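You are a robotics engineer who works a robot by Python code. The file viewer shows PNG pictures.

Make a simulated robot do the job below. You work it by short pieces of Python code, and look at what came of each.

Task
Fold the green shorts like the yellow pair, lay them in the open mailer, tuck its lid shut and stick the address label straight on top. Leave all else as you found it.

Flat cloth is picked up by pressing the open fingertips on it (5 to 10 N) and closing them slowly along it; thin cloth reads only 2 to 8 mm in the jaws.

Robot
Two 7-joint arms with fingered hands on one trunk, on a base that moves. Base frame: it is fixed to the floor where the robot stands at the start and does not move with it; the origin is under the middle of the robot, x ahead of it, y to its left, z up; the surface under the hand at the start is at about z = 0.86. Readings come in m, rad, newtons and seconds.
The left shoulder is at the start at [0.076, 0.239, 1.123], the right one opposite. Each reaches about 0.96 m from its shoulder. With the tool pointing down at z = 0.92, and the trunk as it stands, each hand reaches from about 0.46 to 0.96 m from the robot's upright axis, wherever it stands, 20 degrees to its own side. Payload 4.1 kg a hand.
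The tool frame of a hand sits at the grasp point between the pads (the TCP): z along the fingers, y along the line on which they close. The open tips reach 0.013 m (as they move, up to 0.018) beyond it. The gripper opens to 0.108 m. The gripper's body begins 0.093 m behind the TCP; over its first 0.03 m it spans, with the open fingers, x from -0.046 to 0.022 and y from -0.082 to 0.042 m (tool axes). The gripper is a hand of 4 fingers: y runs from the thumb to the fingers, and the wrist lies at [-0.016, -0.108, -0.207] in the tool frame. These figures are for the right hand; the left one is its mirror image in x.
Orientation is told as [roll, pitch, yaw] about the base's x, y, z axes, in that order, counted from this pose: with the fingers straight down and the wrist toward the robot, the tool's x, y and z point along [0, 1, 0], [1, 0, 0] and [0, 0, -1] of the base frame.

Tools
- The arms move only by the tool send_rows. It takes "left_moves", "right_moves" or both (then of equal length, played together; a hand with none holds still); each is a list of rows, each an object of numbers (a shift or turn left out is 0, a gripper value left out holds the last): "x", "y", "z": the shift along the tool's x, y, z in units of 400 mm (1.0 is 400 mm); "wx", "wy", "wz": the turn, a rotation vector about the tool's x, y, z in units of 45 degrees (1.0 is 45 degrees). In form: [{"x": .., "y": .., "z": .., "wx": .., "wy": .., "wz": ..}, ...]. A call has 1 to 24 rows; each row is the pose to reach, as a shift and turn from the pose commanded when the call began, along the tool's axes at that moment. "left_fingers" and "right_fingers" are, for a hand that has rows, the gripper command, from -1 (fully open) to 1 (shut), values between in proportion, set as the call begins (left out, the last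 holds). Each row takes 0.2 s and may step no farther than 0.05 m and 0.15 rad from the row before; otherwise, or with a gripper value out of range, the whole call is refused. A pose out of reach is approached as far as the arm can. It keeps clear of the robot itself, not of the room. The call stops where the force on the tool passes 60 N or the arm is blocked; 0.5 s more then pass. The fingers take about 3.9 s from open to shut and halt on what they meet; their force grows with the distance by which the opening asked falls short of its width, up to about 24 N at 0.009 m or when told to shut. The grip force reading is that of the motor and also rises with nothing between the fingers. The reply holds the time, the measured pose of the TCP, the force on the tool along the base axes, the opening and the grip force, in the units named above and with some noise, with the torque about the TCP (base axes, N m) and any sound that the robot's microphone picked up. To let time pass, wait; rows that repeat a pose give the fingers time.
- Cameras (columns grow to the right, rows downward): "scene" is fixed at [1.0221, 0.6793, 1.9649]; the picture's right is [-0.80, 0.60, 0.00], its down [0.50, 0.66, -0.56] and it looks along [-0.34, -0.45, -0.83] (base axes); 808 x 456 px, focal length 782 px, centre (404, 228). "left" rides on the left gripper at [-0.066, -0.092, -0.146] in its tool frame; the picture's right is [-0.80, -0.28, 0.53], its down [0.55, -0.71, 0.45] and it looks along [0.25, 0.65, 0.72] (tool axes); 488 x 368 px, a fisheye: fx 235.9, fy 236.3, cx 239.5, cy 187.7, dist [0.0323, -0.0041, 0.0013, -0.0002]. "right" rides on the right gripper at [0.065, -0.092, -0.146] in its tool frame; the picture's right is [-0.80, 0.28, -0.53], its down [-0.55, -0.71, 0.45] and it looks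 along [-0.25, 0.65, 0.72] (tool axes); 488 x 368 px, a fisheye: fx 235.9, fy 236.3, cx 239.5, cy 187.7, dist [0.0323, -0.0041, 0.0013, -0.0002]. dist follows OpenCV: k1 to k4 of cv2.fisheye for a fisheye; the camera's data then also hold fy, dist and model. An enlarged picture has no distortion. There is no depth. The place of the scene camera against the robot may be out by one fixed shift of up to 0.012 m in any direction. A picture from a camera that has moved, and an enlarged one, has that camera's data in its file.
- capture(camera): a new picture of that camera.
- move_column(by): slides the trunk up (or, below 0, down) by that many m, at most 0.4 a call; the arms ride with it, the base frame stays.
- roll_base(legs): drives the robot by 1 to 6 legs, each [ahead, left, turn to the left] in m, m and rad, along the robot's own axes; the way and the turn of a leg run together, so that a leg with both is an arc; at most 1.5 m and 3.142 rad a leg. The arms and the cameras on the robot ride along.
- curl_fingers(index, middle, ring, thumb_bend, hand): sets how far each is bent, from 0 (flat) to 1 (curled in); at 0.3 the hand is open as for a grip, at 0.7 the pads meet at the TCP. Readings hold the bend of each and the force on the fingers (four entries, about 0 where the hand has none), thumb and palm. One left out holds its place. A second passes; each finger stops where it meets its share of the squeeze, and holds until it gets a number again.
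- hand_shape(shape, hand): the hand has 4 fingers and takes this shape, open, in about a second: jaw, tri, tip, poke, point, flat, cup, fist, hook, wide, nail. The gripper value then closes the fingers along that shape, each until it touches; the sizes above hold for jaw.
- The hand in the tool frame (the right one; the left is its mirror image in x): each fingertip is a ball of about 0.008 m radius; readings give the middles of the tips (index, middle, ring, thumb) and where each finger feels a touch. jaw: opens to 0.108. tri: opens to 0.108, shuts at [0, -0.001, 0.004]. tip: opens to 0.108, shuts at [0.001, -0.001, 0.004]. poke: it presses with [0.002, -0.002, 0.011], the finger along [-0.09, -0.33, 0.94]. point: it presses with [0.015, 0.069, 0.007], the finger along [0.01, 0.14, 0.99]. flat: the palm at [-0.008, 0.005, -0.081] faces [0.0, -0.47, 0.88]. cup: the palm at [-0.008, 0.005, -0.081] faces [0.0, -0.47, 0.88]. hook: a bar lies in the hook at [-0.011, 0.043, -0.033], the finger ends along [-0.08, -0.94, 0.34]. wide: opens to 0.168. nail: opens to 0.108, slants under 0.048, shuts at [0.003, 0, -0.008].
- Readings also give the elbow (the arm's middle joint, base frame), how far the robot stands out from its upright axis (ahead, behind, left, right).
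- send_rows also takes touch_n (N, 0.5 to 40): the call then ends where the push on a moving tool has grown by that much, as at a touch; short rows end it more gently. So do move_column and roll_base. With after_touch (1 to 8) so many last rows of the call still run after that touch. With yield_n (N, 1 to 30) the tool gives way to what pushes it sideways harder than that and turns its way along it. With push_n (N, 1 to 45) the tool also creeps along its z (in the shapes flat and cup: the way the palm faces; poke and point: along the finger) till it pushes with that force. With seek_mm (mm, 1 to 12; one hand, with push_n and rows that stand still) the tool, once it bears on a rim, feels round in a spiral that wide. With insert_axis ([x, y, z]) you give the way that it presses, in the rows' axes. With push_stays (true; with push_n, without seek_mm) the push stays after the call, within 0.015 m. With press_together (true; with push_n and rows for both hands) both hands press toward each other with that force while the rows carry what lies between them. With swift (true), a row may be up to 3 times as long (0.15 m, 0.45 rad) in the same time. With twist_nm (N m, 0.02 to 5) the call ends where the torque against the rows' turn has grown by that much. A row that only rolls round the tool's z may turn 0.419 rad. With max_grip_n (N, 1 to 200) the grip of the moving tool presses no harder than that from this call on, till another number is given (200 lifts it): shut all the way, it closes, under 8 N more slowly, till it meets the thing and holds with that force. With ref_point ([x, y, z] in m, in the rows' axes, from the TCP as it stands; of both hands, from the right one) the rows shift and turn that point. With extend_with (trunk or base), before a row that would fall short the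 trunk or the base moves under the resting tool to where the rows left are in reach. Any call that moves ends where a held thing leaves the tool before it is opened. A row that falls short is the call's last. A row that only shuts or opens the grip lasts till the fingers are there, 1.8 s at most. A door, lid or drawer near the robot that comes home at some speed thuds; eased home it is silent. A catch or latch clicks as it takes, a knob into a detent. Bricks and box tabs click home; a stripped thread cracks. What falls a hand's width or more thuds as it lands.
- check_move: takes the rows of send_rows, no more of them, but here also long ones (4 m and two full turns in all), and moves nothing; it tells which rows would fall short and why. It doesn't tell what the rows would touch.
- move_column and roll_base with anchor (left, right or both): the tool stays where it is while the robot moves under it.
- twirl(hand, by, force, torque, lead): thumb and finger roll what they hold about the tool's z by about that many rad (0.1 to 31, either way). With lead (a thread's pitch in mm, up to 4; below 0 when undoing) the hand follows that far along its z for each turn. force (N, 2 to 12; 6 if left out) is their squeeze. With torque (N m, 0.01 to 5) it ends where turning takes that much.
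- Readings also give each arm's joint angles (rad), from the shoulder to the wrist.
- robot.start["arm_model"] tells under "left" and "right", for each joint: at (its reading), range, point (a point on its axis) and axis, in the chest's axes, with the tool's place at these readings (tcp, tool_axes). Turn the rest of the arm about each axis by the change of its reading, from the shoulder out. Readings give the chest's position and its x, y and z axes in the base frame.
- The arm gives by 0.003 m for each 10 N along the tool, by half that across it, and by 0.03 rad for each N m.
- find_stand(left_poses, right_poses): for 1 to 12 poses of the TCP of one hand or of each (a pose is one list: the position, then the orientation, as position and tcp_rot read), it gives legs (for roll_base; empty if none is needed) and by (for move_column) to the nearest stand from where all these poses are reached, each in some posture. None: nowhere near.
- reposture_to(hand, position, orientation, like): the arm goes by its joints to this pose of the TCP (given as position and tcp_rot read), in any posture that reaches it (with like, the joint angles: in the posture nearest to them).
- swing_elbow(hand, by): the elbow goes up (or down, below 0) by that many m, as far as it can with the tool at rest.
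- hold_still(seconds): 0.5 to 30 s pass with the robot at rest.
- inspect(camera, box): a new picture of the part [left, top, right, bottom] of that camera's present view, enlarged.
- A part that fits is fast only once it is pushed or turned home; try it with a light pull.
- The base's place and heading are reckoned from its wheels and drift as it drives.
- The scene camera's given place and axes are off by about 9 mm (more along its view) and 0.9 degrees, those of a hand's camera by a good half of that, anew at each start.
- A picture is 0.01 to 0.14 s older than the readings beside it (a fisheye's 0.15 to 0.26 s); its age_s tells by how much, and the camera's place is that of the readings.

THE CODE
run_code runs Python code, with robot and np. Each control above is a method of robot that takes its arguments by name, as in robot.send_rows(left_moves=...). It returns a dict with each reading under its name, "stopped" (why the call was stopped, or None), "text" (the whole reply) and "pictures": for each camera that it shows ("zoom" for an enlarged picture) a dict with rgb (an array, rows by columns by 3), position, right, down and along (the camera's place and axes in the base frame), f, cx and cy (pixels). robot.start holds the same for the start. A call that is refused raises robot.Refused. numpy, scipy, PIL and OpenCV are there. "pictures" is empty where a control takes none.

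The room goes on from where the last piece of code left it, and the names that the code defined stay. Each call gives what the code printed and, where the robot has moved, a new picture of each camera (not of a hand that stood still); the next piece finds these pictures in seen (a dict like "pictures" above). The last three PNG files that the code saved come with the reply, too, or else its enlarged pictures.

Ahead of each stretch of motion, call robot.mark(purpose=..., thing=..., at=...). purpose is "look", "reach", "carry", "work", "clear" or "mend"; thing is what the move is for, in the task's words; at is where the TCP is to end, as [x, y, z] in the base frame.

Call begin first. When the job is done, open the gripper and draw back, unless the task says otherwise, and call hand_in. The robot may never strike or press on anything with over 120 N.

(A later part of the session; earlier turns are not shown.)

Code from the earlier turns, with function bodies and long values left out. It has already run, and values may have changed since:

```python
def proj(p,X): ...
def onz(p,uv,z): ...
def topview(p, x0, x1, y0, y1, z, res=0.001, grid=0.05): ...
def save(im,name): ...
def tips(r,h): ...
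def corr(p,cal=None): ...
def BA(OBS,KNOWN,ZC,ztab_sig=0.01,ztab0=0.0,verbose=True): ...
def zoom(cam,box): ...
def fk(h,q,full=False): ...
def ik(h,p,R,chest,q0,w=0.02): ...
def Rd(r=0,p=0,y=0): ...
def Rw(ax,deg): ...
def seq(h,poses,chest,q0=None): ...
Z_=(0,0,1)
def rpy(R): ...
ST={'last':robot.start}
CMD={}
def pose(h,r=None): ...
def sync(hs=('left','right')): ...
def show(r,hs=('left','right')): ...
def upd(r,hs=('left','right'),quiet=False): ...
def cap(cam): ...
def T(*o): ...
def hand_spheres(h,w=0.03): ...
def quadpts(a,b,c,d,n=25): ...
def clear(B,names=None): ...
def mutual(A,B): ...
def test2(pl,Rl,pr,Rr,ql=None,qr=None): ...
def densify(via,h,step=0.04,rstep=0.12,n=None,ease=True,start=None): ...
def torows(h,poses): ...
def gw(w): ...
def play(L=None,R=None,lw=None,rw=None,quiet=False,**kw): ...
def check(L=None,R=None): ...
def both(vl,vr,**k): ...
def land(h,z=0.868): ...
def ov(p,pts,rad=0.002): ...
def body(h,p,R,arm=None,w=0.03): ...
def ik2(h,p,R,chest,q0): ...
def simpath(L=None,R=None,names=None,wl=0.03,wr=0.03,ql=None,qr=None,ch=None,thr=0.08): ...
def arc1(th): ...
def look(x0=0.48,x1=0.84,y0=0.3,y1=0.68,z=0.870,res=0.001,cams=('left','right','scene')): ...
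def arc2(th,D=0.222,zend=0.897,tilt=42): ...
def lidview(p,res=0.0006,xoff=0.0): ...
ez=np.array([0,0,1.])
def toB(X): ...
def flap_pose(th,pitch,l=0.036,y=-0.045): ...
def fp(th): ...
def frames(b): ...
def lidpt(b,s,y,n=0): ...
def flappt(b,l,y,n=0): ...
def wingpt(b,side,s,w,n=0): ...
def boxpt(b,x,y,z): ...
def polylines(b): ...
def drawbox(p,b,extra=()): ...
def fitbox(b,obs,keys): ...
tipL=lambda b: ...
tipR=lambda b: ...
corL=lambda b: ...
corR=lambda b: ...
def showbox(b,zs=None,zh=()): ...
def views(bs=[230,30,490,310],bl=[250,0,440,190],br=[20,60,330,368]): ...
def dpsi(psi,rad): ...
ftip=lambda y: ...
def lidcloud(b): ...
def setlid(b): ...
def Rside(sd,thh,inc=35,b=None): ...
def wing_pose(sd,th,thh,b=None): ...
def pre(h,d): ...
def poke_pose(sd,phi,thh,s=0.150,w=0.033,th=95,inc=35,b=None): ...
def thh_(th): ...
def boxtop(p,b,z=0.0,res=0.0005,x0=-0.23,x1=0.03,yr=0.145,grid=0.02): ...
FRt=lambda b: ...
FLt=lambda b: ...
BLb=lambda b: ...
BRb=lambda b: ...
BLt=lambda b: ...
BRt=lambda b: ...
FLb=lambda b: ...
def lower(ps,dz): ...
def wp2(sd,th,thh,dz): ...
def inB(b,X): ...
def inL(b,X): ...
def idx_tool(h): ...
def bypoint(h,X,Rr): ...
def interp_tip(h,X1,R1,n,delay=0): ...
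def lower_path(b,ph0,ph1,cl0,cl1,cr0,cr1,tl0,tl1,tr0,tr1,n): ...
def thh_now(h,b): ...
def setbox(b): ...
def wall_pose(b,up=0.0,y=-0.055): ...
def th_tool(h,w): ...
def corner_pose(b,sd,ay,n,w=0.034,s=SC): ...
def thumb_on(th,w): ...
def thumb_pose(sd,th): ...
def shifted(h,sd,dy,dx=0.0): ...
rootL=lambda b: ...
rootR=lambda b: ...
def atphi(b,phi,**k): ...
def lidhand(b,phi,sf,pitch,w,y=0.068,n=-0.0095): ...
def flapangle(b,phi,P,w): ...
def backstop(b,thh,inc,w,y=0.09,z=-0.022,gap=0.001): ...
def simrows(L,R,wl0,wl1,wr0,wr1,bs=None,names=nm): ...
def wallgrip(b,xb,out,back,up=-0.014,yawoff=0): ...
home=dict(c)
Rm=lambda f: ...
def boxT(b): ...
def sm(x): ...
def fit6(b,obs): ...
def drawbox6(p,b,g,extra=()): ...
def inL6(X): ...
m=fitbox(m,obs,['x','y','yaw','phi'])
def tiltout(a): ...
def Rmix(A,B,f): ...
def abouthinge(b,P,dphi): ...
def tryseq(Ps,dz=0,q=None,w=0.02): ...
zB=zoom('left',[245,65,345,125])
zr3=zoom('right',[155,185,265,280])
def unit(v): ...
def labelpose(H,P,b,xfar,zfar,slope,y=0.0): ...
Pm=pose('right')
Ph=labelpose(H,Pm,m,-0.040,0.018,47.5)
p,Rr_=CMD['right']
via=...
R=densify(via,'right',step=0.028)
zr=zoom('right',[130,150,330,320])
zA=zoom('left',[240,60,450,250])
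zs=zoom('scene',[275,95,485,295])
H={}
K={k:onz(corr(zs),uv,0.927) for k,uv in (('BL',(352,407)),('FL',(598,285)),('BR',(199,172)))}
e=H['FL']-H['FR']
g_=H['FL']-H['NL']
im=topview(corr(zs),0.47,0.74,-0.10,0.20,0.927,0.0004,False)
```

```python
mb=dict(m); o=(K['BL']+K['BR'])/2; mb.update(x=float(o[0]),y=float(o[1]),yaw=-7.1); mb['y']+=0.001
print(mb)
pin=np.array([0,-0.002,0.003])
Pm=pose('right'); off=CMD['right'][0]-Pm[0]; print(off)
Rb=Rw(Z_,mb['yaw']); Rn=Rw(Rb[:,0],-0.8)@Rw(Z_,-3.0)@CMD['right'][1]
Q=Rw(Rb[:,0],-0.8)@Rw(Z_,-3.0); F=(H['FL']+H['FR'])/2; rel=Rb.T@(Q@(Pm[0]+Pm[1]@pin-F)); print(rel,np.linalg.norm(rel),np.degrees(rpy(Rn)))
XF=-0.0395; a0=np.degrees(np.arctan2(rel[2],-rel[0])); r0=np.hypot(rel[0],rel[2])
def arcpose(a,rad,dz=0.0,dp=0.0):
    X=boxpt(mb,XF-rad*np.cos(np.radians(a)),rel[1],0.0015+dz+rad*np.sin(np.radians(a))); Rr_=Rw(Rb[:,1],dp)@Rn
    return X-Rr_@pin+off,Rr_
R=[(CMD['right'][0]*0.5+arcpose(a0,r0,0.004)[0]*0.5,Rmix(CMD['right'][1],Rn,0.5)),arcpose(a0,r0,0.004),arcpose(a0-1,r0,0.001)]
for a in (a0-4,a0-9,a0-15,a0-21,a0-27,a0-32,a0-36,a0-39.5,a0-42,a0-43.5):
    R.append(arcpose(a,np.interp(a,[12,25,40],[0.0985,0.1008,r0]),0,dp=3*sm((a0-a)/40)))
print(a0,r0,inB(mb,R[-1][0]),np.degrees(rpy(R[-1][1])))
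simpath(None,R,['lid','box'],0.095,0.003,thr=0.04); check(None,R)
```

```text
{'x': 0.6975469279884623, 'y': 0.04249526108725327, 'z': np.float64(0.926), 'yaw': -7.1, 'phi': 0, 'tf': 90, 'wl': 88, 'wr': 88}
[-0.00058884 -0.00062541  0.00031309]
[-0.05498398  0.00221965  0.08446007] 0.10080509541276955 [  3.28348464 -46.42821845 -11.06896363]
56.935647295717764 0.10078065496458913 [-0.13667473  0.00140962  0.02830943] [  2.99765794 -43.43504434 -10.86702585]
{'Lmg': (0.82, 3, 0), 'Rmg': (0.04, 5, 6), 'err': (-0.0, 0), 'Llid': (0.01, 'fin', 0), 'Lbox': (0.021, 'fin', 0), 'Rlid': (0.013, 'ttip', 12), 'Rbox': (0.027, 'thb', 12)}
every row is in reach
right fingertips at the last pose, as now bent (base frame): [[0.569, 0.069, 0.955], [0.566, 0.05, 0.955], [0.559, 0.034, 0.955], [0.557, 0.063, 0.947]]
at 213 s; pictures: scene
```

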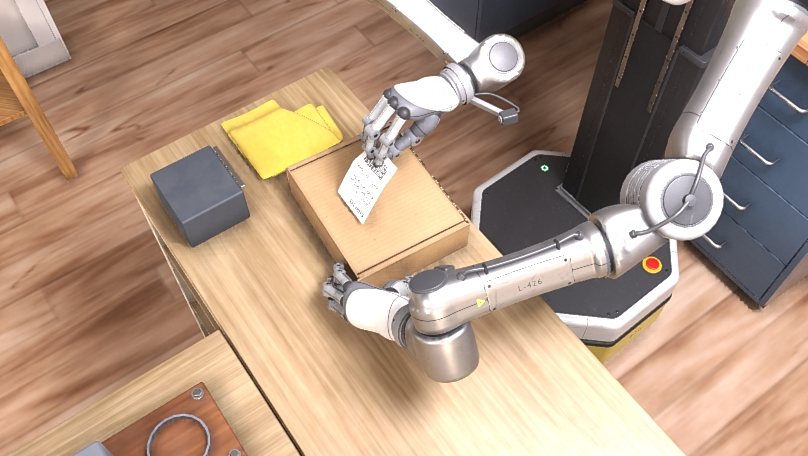

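```python
R[0]=(R[0][0]+0.001*ez,R[0][1]); R[1]=(R[1][0]+0.001*ez,R[1][1])
R=R[:2]+[arcpose(a0,r0,0.003)]+R[2:]
robot.mark(purpose='carry',thing='address label',at=[float(v) for v in R[-1][0]])
r=play(None,R)
zr=zoom('right',[130,130,330,300]); zA=zoom('left',[250,90,450,260]); zs=zoom('scene',[275,95,485,295])
save(np.hstack([zr['rgb'],zA['rgb']]),'h.png'); save(zs['rgb'],'g.png')
im=topview(corr(zs),0.47,0.74,-0.10,0.20,0.927,0.0004,False); save(im,'f.png')
```

```text
t 217.2 stopped: None
  right [0.5623, 0.0614, 0.9542] rpy [3.4, -43.3, -10.9] F [0.7, 0.7, 1.6] M [-0.07, 0.39, 0.38] w 0.0 g 8.1 ff [3.4, 2.2, 0.1, 0.1, 5.3, 0.1]
     q [1.091, 0.377, -1.939, 1.861, -0.278, -1.963, 2.234] elb [0.413, -0.23, 1.151]
  > right_touch: [[0.0093, -0.0026, 0.0037], [-0.011, -0.0016, 0.003], -, [0.0011, -0.0033, 0.0027]]
  > right joints allow a turn about the tool's z of: [1.222, -3.491]
at 217 s; pictures: scene, right, h.png, g.png, f.png
```

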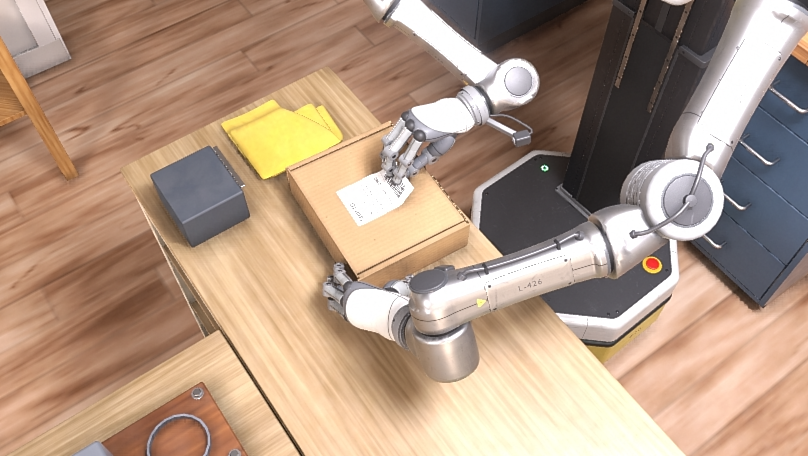

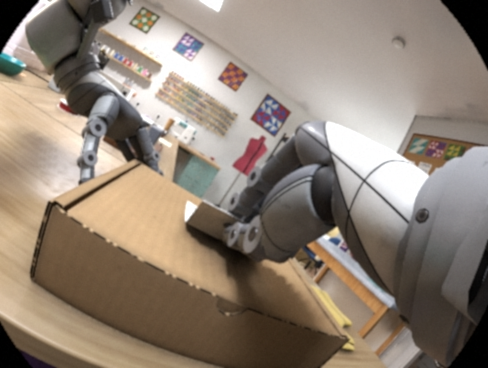

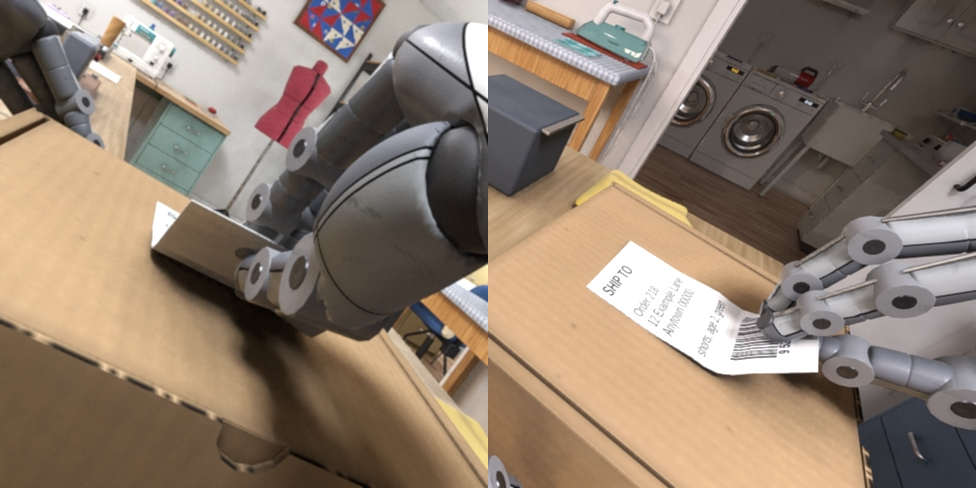

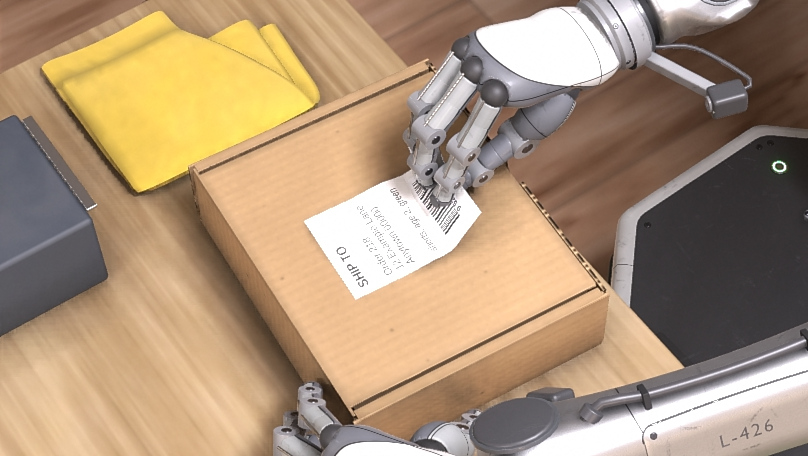

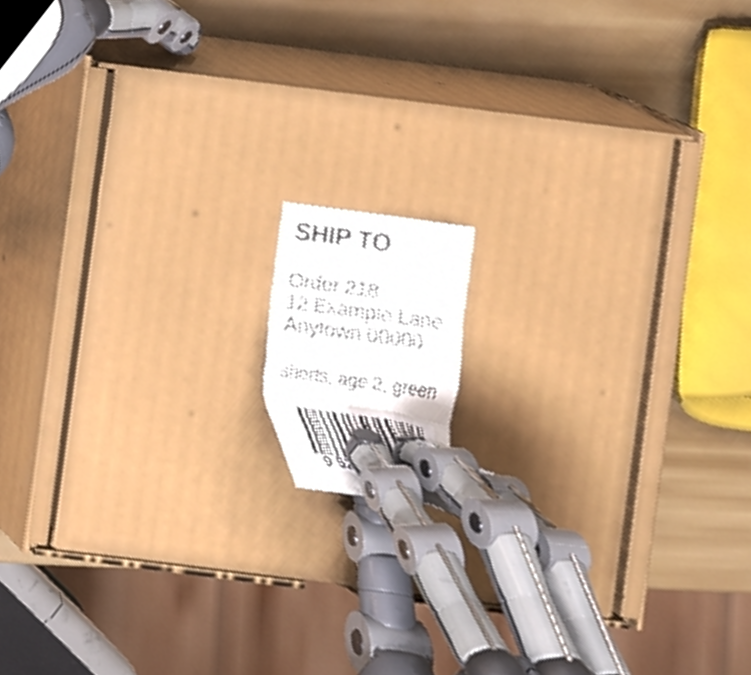

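```python
WP=0.036
RLp=Rw(Z_,mb['yaw']-90)@Rd(0,0,0)
def presspose(xb,h): return boxpt(mb,xb,0.0,0.0015+0.012+h),RLp
pl0,Rl0=CMD['left']; exb,eyb=Rb[:,0],Rb[:,1]
Pp=presspose(-0.068,0.003)
vL=[(pl0+0.008*exb+0.004*eyb+0.03*ez,Rl0),(boxpt(mb,-0.03,0.105,0.065),Rmix(Rl0,RLp,0.35)),(boxpt(mb,-0.058,0.03,0.06),Rmix(Rl0,RLp,0.85)),presspose(-0.067,0.02),Pp]
L=densify(vL,'left',step=0.03,rstep=0.115); print(len(L))
setlid(mb); setbox(mb)
ch=np.array(ST['last']['chest position']); ql=ST['last']['left_joint angles']; qr=ST['last']['right_joint angles']
b_=ik2('right',*CMD['right'],ch,qr); B=body('right',*CMD['right'],b_[2],0.002); ok=True
for i,P in enumerate(L):
    w=max(WP,0.095-0.0277*0.2*(i+0.5)); a=ik2('left',P[0],P[1],ch,ql); ql=a[0]; A=body('left',P[0],P[1],a[2],w)
    print(i,P[0].round(3),clear(A,['lid','box']),mutual(A,B),round(a[3].min(),2),round(a[1],3),inB(mb,P[0]+P[1]@th_tool('left',w)).round(3))
```

```text
16
0 [0.687 0.162 0.917] {'lid': (0.007, 'ftip'), 'box': (0.019, 'ttip')} (0.136, 'ttip', 'ftip') 0.84 0.0 [-0.071  0.147 -0.013]
1 [0.69  0.163 0.934] {'lid': (0.012, 'ftip'), 'box': (0.018, 'ttip')} (0.134, 'ttip', 'ftip') 0.84 0.0 [-0.066  0.147  0.004]
2 [0.689 0.162 0.954] {'lid': (0.019, 'ftip'), 'box': (0.024, 'ftip')} (0.132, 'ttip', 'ftip') 0.83 0.0 [-0.063  0.146  0.023]
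3 [0.687 0.16  0.969] {'lid': (0.023, 'ftip'), 'box': (0.03, 'ftip')} (0.131, 'ttip', 'fin') 0.82 0.0 [-0.06   0.144  0.036]
4 [0.685 0.157 0.98 ] {'lid': (0.032, 'ftip'), 'box': (0.039, 'ftip')} (0.127, 'ftip', 'fin') 0.79 0.0 [-0.057  0.142  0.047]
5 [0.683 0.154 0.988] {'lid': (0.041, 'ftip'), 'box': (0.049, 'ftip')} (0.119, 'ftip', 'fin') 0.77 0.0 [-0.054  0.139  0.054]
6 [0.68  0.149 0.991] {'lid': (0.044, 'ftip'), 'box': (0.051, 'ttip')} (0.11, 'ftip', 'fin') 0.76 0.0 [-0.051  0.134  0.057]
7 [0.674 0.139 0.991] {'lid': (0.045, 'ftip'), 'box': (0.049, 'ttip')} (0.098, 'ftip', 'fin') 0.76 0.0 [-0.051  0.124  0.057]
8 [0.667 0.126 0.99 ] {'lid': (0.046, 'ftip'), 'box': (0.05, 'ttip')} (0.084, 'ftip', 'fin') 0.77 0.0 [-0.052  0.108  0.057]
9 [0.659 0.111 0.989] {'lid': (0.047, 'ftip'), 'box': (0.056, 'ttip')} (0.07, 'ftip', 'fin') 0.78 0.0 [-0.054  0.091  0.057]
10 [0.652 0.096 0.988] {'lid': (0.047, 'ftip'), 'box': (0.066, 'ttip')} (0.059, 'ftip', 'fin') 0.79 0.0 [-0.056  0.073  0.056]
11 [0.645 0.082 0.986] {'lid': (0.046, 'ftip'), 'box': (0.075, 'ttip')} (0.051, 'ftip', 'fin') 0.8 0.0 [-0.059  0.059  0.055]
12 [0.64  0.07  0.982] {'lid': (0.043, 'ftip'), 'box': (0.082, 'ttip')} (0.046, 'ftip', 'fin') 0.81 0.0 [-0.061  0.046  0.052]
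13 [0.635 0.058 0.974] {'lid': (0.036, 'ttip'), 'box': (0.088, 'ttip')} (0.039, 'fin', 'fin') 0.82 0.0 [-0.062  0.034  0.044]
14 [0.631 0.051 0.959] {'lid': (0.021, 'ftip'), 'box': (0.087, 'fin')} (0.033, 'fin', 'fin') 0.84 0.0 [-0.064  0.026  0.03 ]
15 [0.63  0.051 0.943] {'lid': (0.005, 'ftip'), 'box': (0.08, 'fin')} (0.031, 'fin', 'ftip') 0.85 0.0 [-0.065  0.026  0.014]
at 217 s; pictures: none, as the robot has not moved
```

```python
robot.mark(purpose='reach',thing='address label',at=[float(v) for v in Pp[0]])
r=play(L,None,lw=WP,max_grip_n=200)
if not r['stopped']:
    robot.mark(purpose='work',thing='address label',at=[float(v) for v in presspose(-0.068,0)[0]])
    r=play([presspose(-0.068,0.0)]*5,None,push_n=9,push_stays=True)
print([inB(mb,t).round(4) for t in tips(r,'left')], r['right_finger forces'], r['right_grip_force'])
zr=zoom('right',[130,130,330,300]); zl=zoom('left',[150,130,380,340]); save(np.hstack([zr['rgb'],zl['rgb']]),'h.png')
```

```text
t 220.9 stopped: None
  left [0.6301, 0.0507, 0.9432] rpy [-0.4, -0.2, -97.5] F [2.4, 1.6, 1.3] M [-0.13, 0.32, 0.01] w 0.0367 g 0.0 ff [0.1, 0.1, 0.0, 0.1, 0.0, 0.0]
     q [1.016, 0.483, -0.974, 1.457, 1.525, -1.164, -0.749] elb [0.409, 0.394, 1.165]
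  > right_touch: [[0.0093, -0.0039, 0.0041], [-0.0107, -0.0009, 0.0027], -, [0.0014, -0.0031, 0.0034]]
  > left joints allow a turn about the tool's z of: [1.222, -2.269]
t 222.4 stopped: None
  left [0.6299, 0.0507, 0.9384] rpy [0.0, 0.0, -97.5] F [0.9, 2.2, 8.6] M [-0.01, 0.18, 0.12] w 0.0343 g 0.1 ff [0.1, 1.9, 0.0, 0.0, 6.2, 0.0]
     q [1.011, 0.478, -0.977, 1.45, 1.513, -1.157, -0.754] elb [0.408, 0.393, 1.162]
  > left_touch: [-, [0.0154, 0.023, 0.0133], -, [-0.0023, -0.0298, 0.0133]]
  > right_touch: [[0.0084, -0.003, 0.0039], [-0.011, -0.0023, 0.0041], -, [0.0015, -0.003, 0.0025]]
  > left joints allow a turn about the tool's z of: [1.222, -2.094]
[array([-0.0763, -0.0251,  0.0085]), array([-0.0586, -0.0254,  0.0088]), array([-0.0409, -0.0281,  0.0128]), array([-0.066 ,  0.026 ,  0.0084])] [3.7, 2.1, 0.0, 0.0, 5.5, 0.1] 8.2
at 222 s; pictures: scene, left, h.png
```

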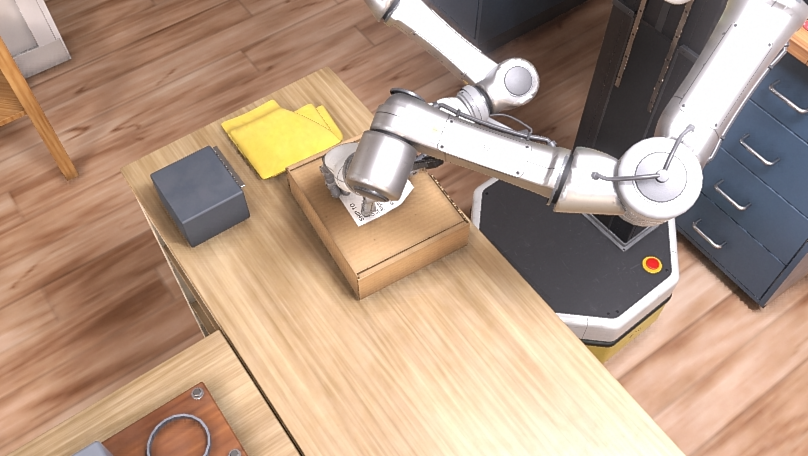

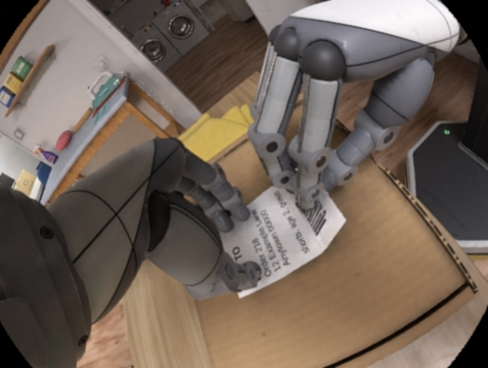

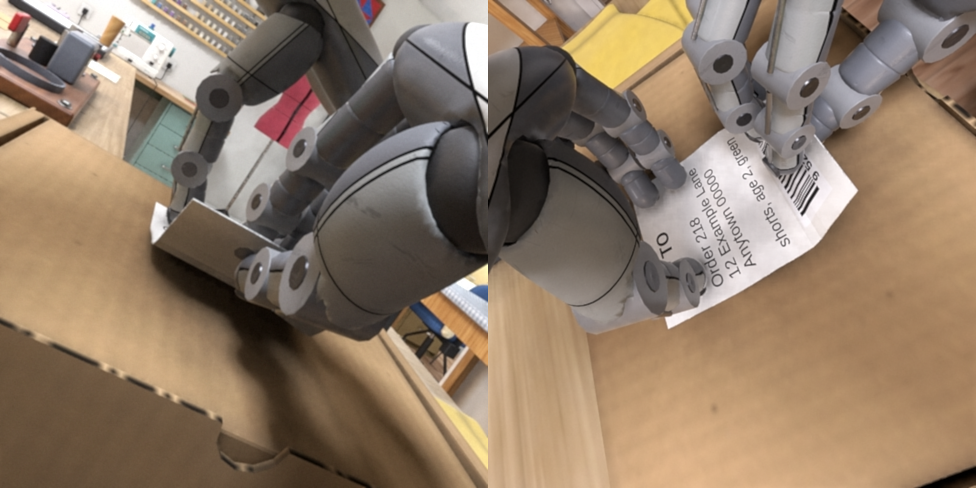

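```python
p,Rr_=CMD['right']; yt=Rr_[:,1]
R=[(p+yt*k-exb*j,Rr_) for k,j in ((0.002,0),(0.005,0.0005),(0.008,0.002),(0.0105,0.005))]
p1=R[-1][0]; Ra=Rw(Z_,6)@Rw(eyb,3)@Rr_
rest=(np.array([0.52,-0.11,1.06]),Rd(0,-25,6))
R+=densify([(p1-0.032*exb+0.002*ez,Ra),(p1-0.05*exb-0.02*eyb+0.035*ez,Rmix(Ra,rest[1],0.35)),rest],'right',step=0.026,start=R[-1])
print(len(R)); simpath(None,R,['lid','box'],0.036,0.022,thr=0.05)
robot.mark(purpose='clear',thing='address label',at=[float(v) for v in rest[0]])
r=play(None,R,rw=0.022)
print(r['left_contact_force'],r['left_finger forces'])
zr=zoom('right',[30,130,280,330]); zl=zoom('left',[150,130,400,340]); save(np.hstack([zr['rgb'],zl['rgb']]),'h.png')
```

```text
16
{'mut': (0.021, 'fin', 'ftip', 1), 'Lmg': (0.85, 5, 0), 'Rmg': (0.04, 3, 13), 'err': (-0.0, 0), 'Llid': (0.001, 'ftip', 0), 'Rlid': (0.007, 'ttip', 0), 'Rbox': (0.022, 'ttip', 5)}
t 226.7 stopped: None
  right [0.5202, -0.1102, 1.0598] rpy [0.0, -25.0, 6.0] F [0.6, -0.2, -0.4] M [-0.2, 0.15, 0.11] w 0.022 g 0.1 ff [0.1, 0.0, 0.0, 0.0, 0.0, 0.0]
     q [1.274, 1.154, -1.965, 2.487, -0.208, -1.414, 2.046] elb [0.338, -0.458, 1.325]
  > left_touch: [[-0.0085, 0.0252, 0.0134], [0.014, 0.0208, 0.0121], -, [-0.0028, -0.0228, 0.0125]]
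  > right joints allow a turn about the tool's z of: [0.873, -6.109]
[0.6, -0.4, 9.3] [0.3, 3.6, 0.0, 0.1, 4.8, 0.0]
at 227 s; pictures: scene, right, h.png
```

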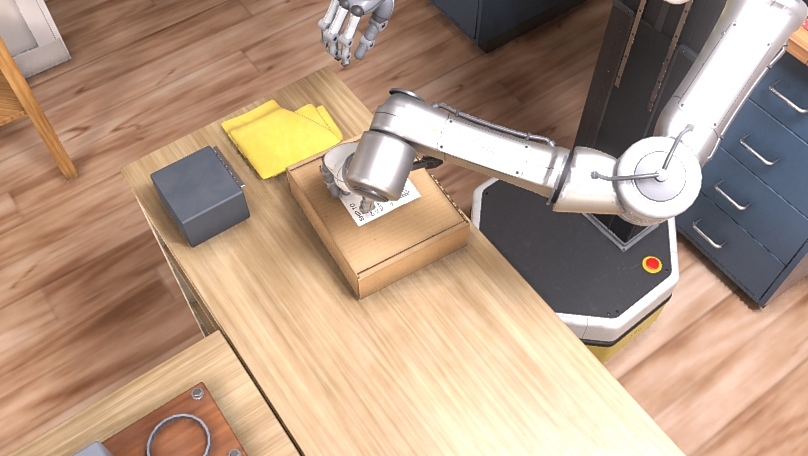

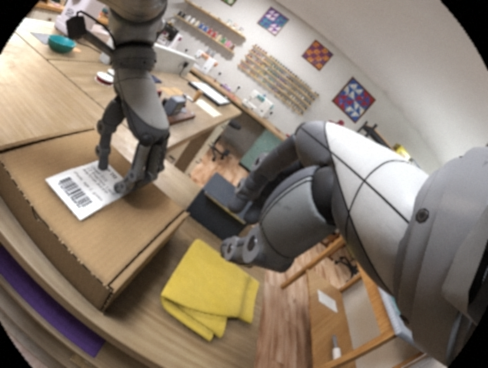

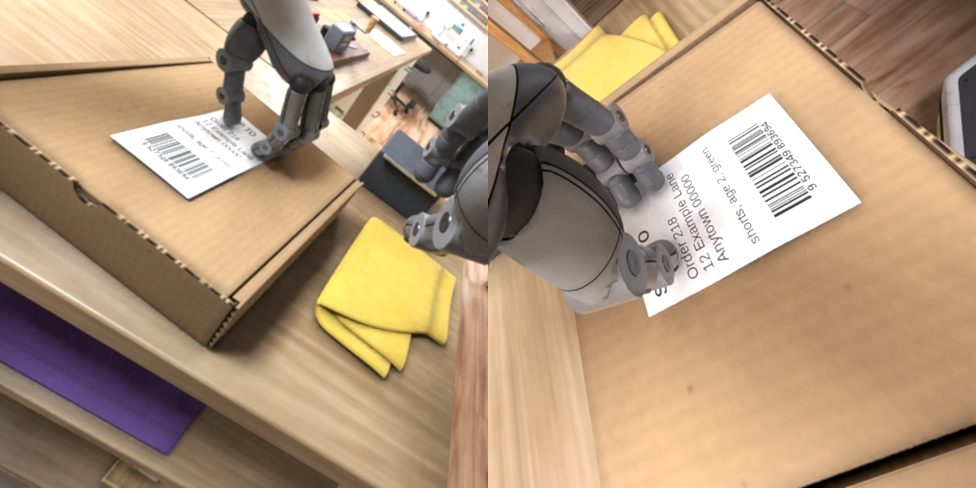

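```python
CMD['left']=pose('left')
for x0,x1 in ((-0.068,-0.107),(-0.107,-0.145)):
    L=[presspose(x0-0.001,0.005),presspose(x0-0.010,0.010),presspose((x0+x1)/2-0.004,0.011),presspose(x1+0.003,0.007),presspose(x1,0.001)]
    robot.mark(purpose='work',thing='address label',at=[float(v) for v in presspose(x1,0)[0]])
    r=play(L,None)
    if r['stopped']: break
    r=play([presspose(x1,-0.001)]*6,None,push_n=12)
    print([inB(mb,t).round(4) for t in tips(r,'left')])
    if r['stopped']: break
zr=zoom('right',[0,110,220,320]); zl=zoom('left',[150,130,400,340]); save(np.hstack([zr['rgb'],zl['rgb']]),'h.png')
```

```text
t 228.8 stopped: None
  left [0.5916, 0.0573, 0.9371] rpy [-0.4, -0.1, -97.0] F [0.5, 0.4, 4.0] M [-0.08, -0.04, 0.09] w 0.0378 g 0.1 ff [0.1, 2.8, 0.0, 0.0, 0.2, 0.1]
     q [0.948, 0.545, -0.986, 1.63, 1.463, -1.141, -0.644] elb [0.392, 0.423, 1.15]
  > left_touch: [-, [0.0139, 0.0238, 0.0136], -, -]
  > left joints allow a turn about the tool's z of: [2.618, -2.443]
t 230.2 stopped: None
  left [0.5915, 0.0569, 0.9374] rpy [-0.3, 0.0, -97.0] F [-0.2, 0.0, 13.1] M [0.11, -0.15, 0.1] w 0.035 g 0.0 ff [0.0, 4.6, 0.0, 0.1, 7.1, 0.0]
     q [0.949, 0.543, -0.986, 1.628, 1.457, -1.141, -0.642] elb [0.392, 0.422, 1.15]
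  > left_touch: [-, [0.0132, 0.0241, 0.0134], -, [-0.0022, -0.0308, 0.0131]]
  > left joints allow a turn about the tool's z of: [2.618, -2.443]
[array([-0.116 , -0.0239,  0.0072]), array([-0.0973, -0.0253,  0.0072]), array([-0.0796, -0.0265,  0.0117]), array([-0.1056,  0.0275,  0.0078])]
t 231.7 stopped: None
  left [0.5544, 0.0609, 0.9365] rpy [-0.2, 0.0, -97.0] F [1.0, 1.3, 3.5] M [-0.09, -0.1, 0.16] w 0.0365 g 0.1 ff [0.0, 2.1, 0.0, 0.0, 0.0, 0.0]
     q [0.894, 0.593, -1.0, 1.785, 1.395, -1.127, -0.545] elb [0.376, 0.444, 1.14]
  > left_touch: [-, [0.0137, 0.0219, 0.0132], -, -]
  > left joints allow a turn about the tool's z of: [2.443, -2.269]
t 233.4 stopped: None
  left [0.5544, 0.0611, 0.9362] rpy [0.2, 0.1, -96.8] F [1.3, 1.7, 12.7] M [0.07, -0.07, 0.17] w 0.0359 g 0.1 ff [0.0, 4.5, 0.0, 0.0, 6.8, 0.0]
     q [0.892, 0.593, -1.0, 1.787, 1.386, -1.124, -0.543] elb [0.376, 0.444, 1.14]
  > left_touch: [-, [0.0132, 0.0234, 0.0131], -, [-0.0025, -0.0284, 0.0131]]
  > left joints allow a turn about the tool's z of: [2.443, -2.269]
[array([-0.1532, -0.0244,  0.0059]), array([-0.1353, -0.0238,  0.0062]), array([-0.1168, -0.0268,  0.0106]), array([-0.1426,  0.0263,  0.0073])]
at 233 s; pictures: scene, left, h.png
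```

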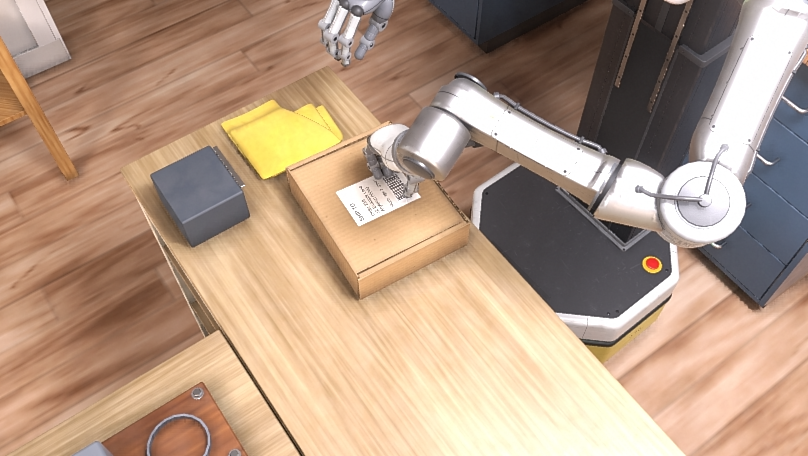

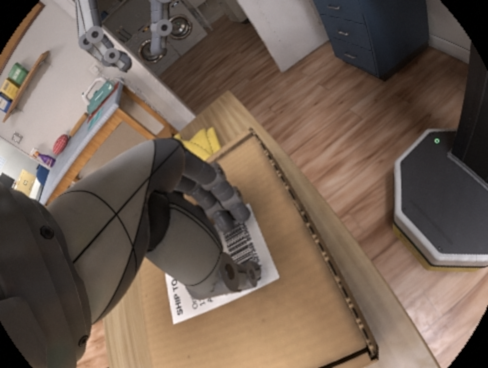

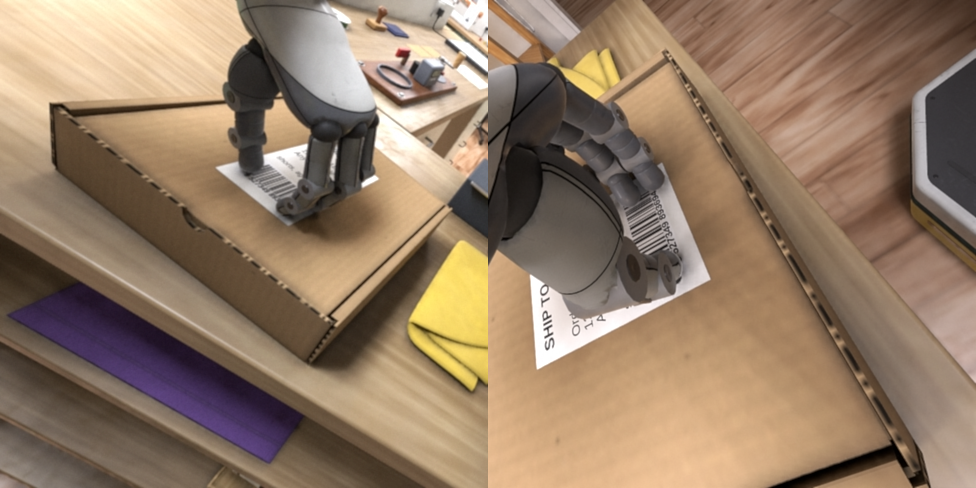

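```python
CMD['left']=pose('left'); p,Rl=CMD['left']
restL=(np.array([0.56,0.28,1.04]),Rw(Z_,-70)@Rd(0,-12,0))
L=densify([(p+0.035*ez+0.004*eyb,Rl),(p+np.array([0.005,0.09,0.085]),Rmix(Rl,restL[1],0.4)),restL],'left',step=0.03)
simpath(L,None,['lid','box','sockbox','socklid'],0.06,0.022,thr=0.06)
robot.mark(purpose='clear',thing='mailer',at=[float(v) for v in restL[0]])
r=play(L,None,lw=0.07)
zs=zoom('scene',[275,105,485,305]); save(zs['rgb'],'g.png')
im=topview(corr(zs),0.47,0.74,-0.10,0.20,0.926,0.0004,False); save(im,'f.png')
zr=zoom('right',[0,110,220,320]); zr2=zoom('right',[35,140,145,230]); save(np.hstack([zr['rgb'],zr2['rgb']]),'h.png')
```

```text
{'Lmg': (0.45, 3, 8), 'Rmg': (0.04, 3, 0), 'err': (-0.0, 0), 'Llid': (0.014, 'ftip', 0), 'Lbox': (0.04, 'ftip', 0)}
t 236.8 stopped: None
  left [0.5608, 0.2802, 1.0348] rpy [-0.4, -11.8, -70.2] F [2.1, 1.7, -0.1] M [-0.12, 0.32, -0.13] w 0.0689 g 0.1 ff [0.1, 0.0, 0.1, 0.0, 0.1, 0.0]
     q [0.578, 1.124, -0.585, 2.065, 1.607, -0.934, -0.44] elb [0.239, 0.619, 1.197]
  > left joints allow a turn about the tool's z of: [2.967, -2.793]
at 237 s; pictures: scene, left, g.png, f.png, h.png
```

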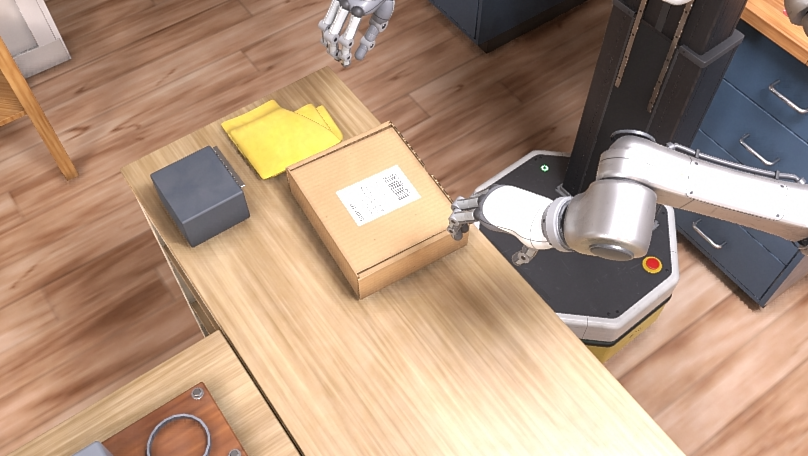

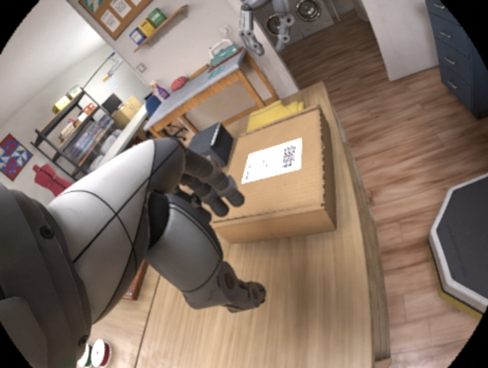

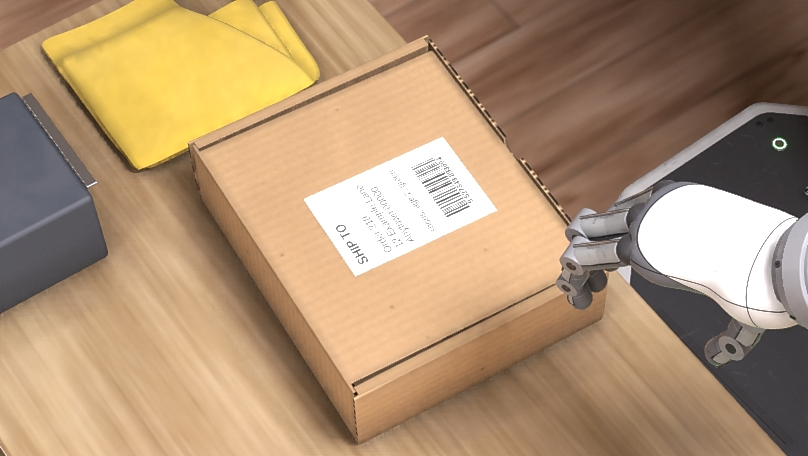

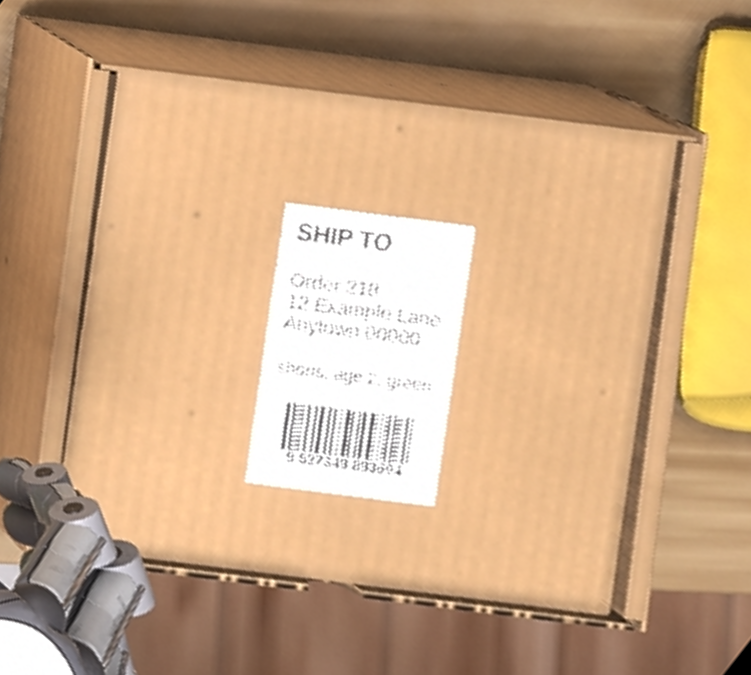

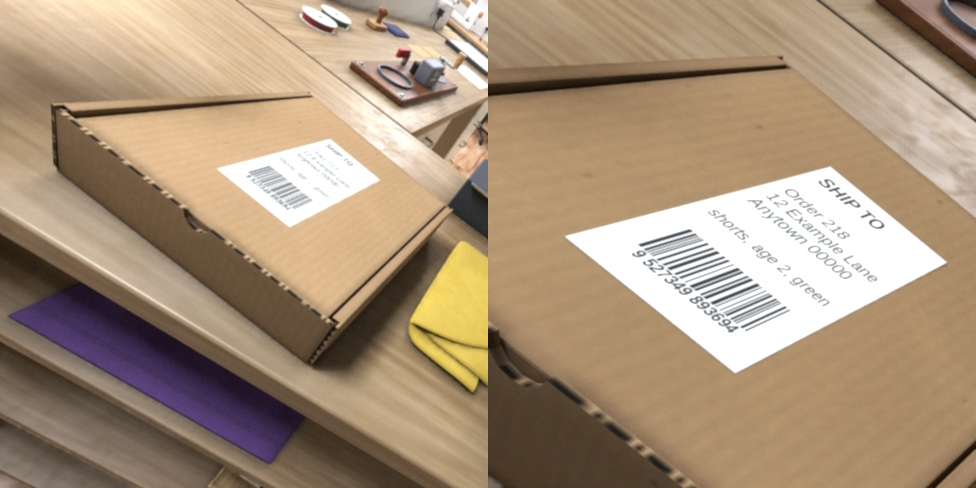

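```python
s0=robot.start['pictures']['scene']['rgb']; s1=cap('scene')
save(np.vstack([s0,s1['rgb']]),'s.png')
lab=[onz(corr(zs),uv,z) for uv,z in (((356,276),0.926),((304,198),0.926),((443,137),0.9245),((497,210),0.9245))]
e=lab[0]-lab[1]; g_=lab[0]-lab[3]; print('label yaw',np.degrees(np.arctan2(-e[0],e[1])),np.degrees(np.arctan2(g_[1],g_[0])),'centre in box',inB(mb,sum(lab)/4))
bl,br,fr=[onz(corr(zs),uv,0.925) for uv in ((353,394),(188,143),(428,36))]
e=bl-br; g_=br-fr; print('box yaw',np.degrees(np.arctan2(-e[0],e[1])),np.degrees(np.arctan2(g_[1],g_[0])),'centre shift',np.linalg.norm((boxpt(mb,-0.098,0,0)-boxpt(home,-0.098,0,0))[:2]))
zl=zoom('left',[225,115,335,205]); save(zl['rgb'],'h.png')
```

```text
label yaw -7.472538141684233 -7.770004193137799 centre in box [-0.10080229  0.00115406 -0.00075   ]
box yaw -6.745828854831213 -7.468370002451707 centre shift 0.011518556246674446
at 237 s; pictures: s.png, h.png
```

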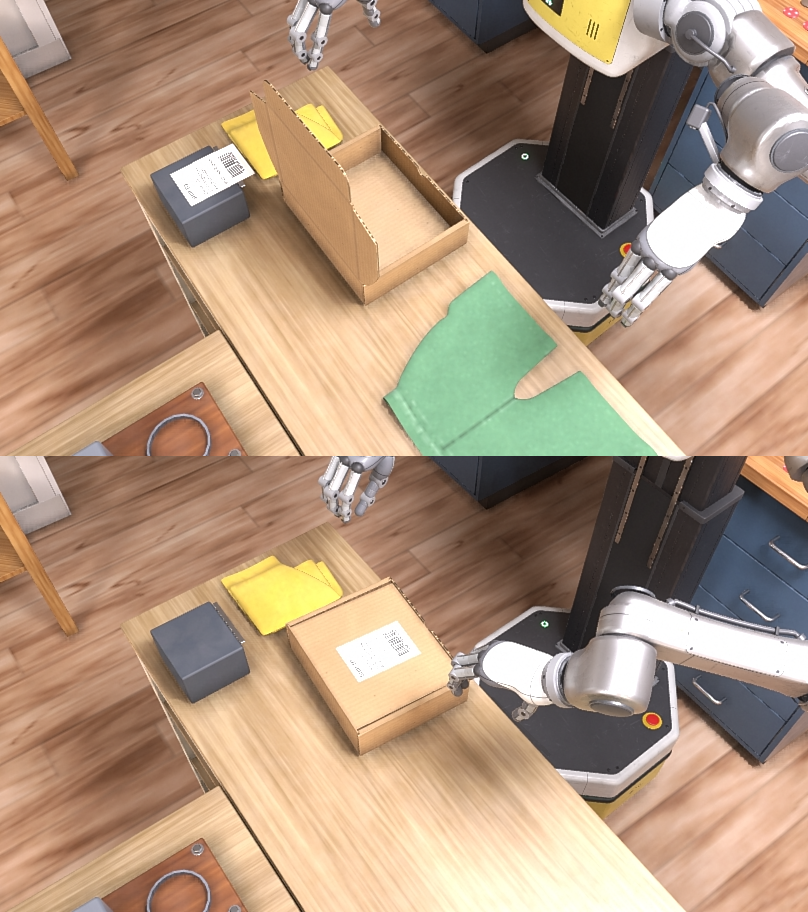

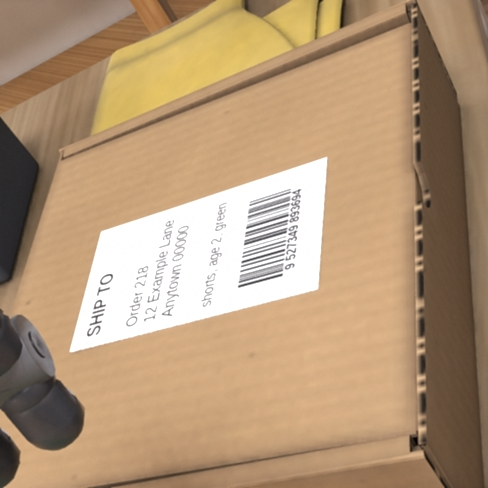

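Request:
hand_in()

```text
Handed in.
```

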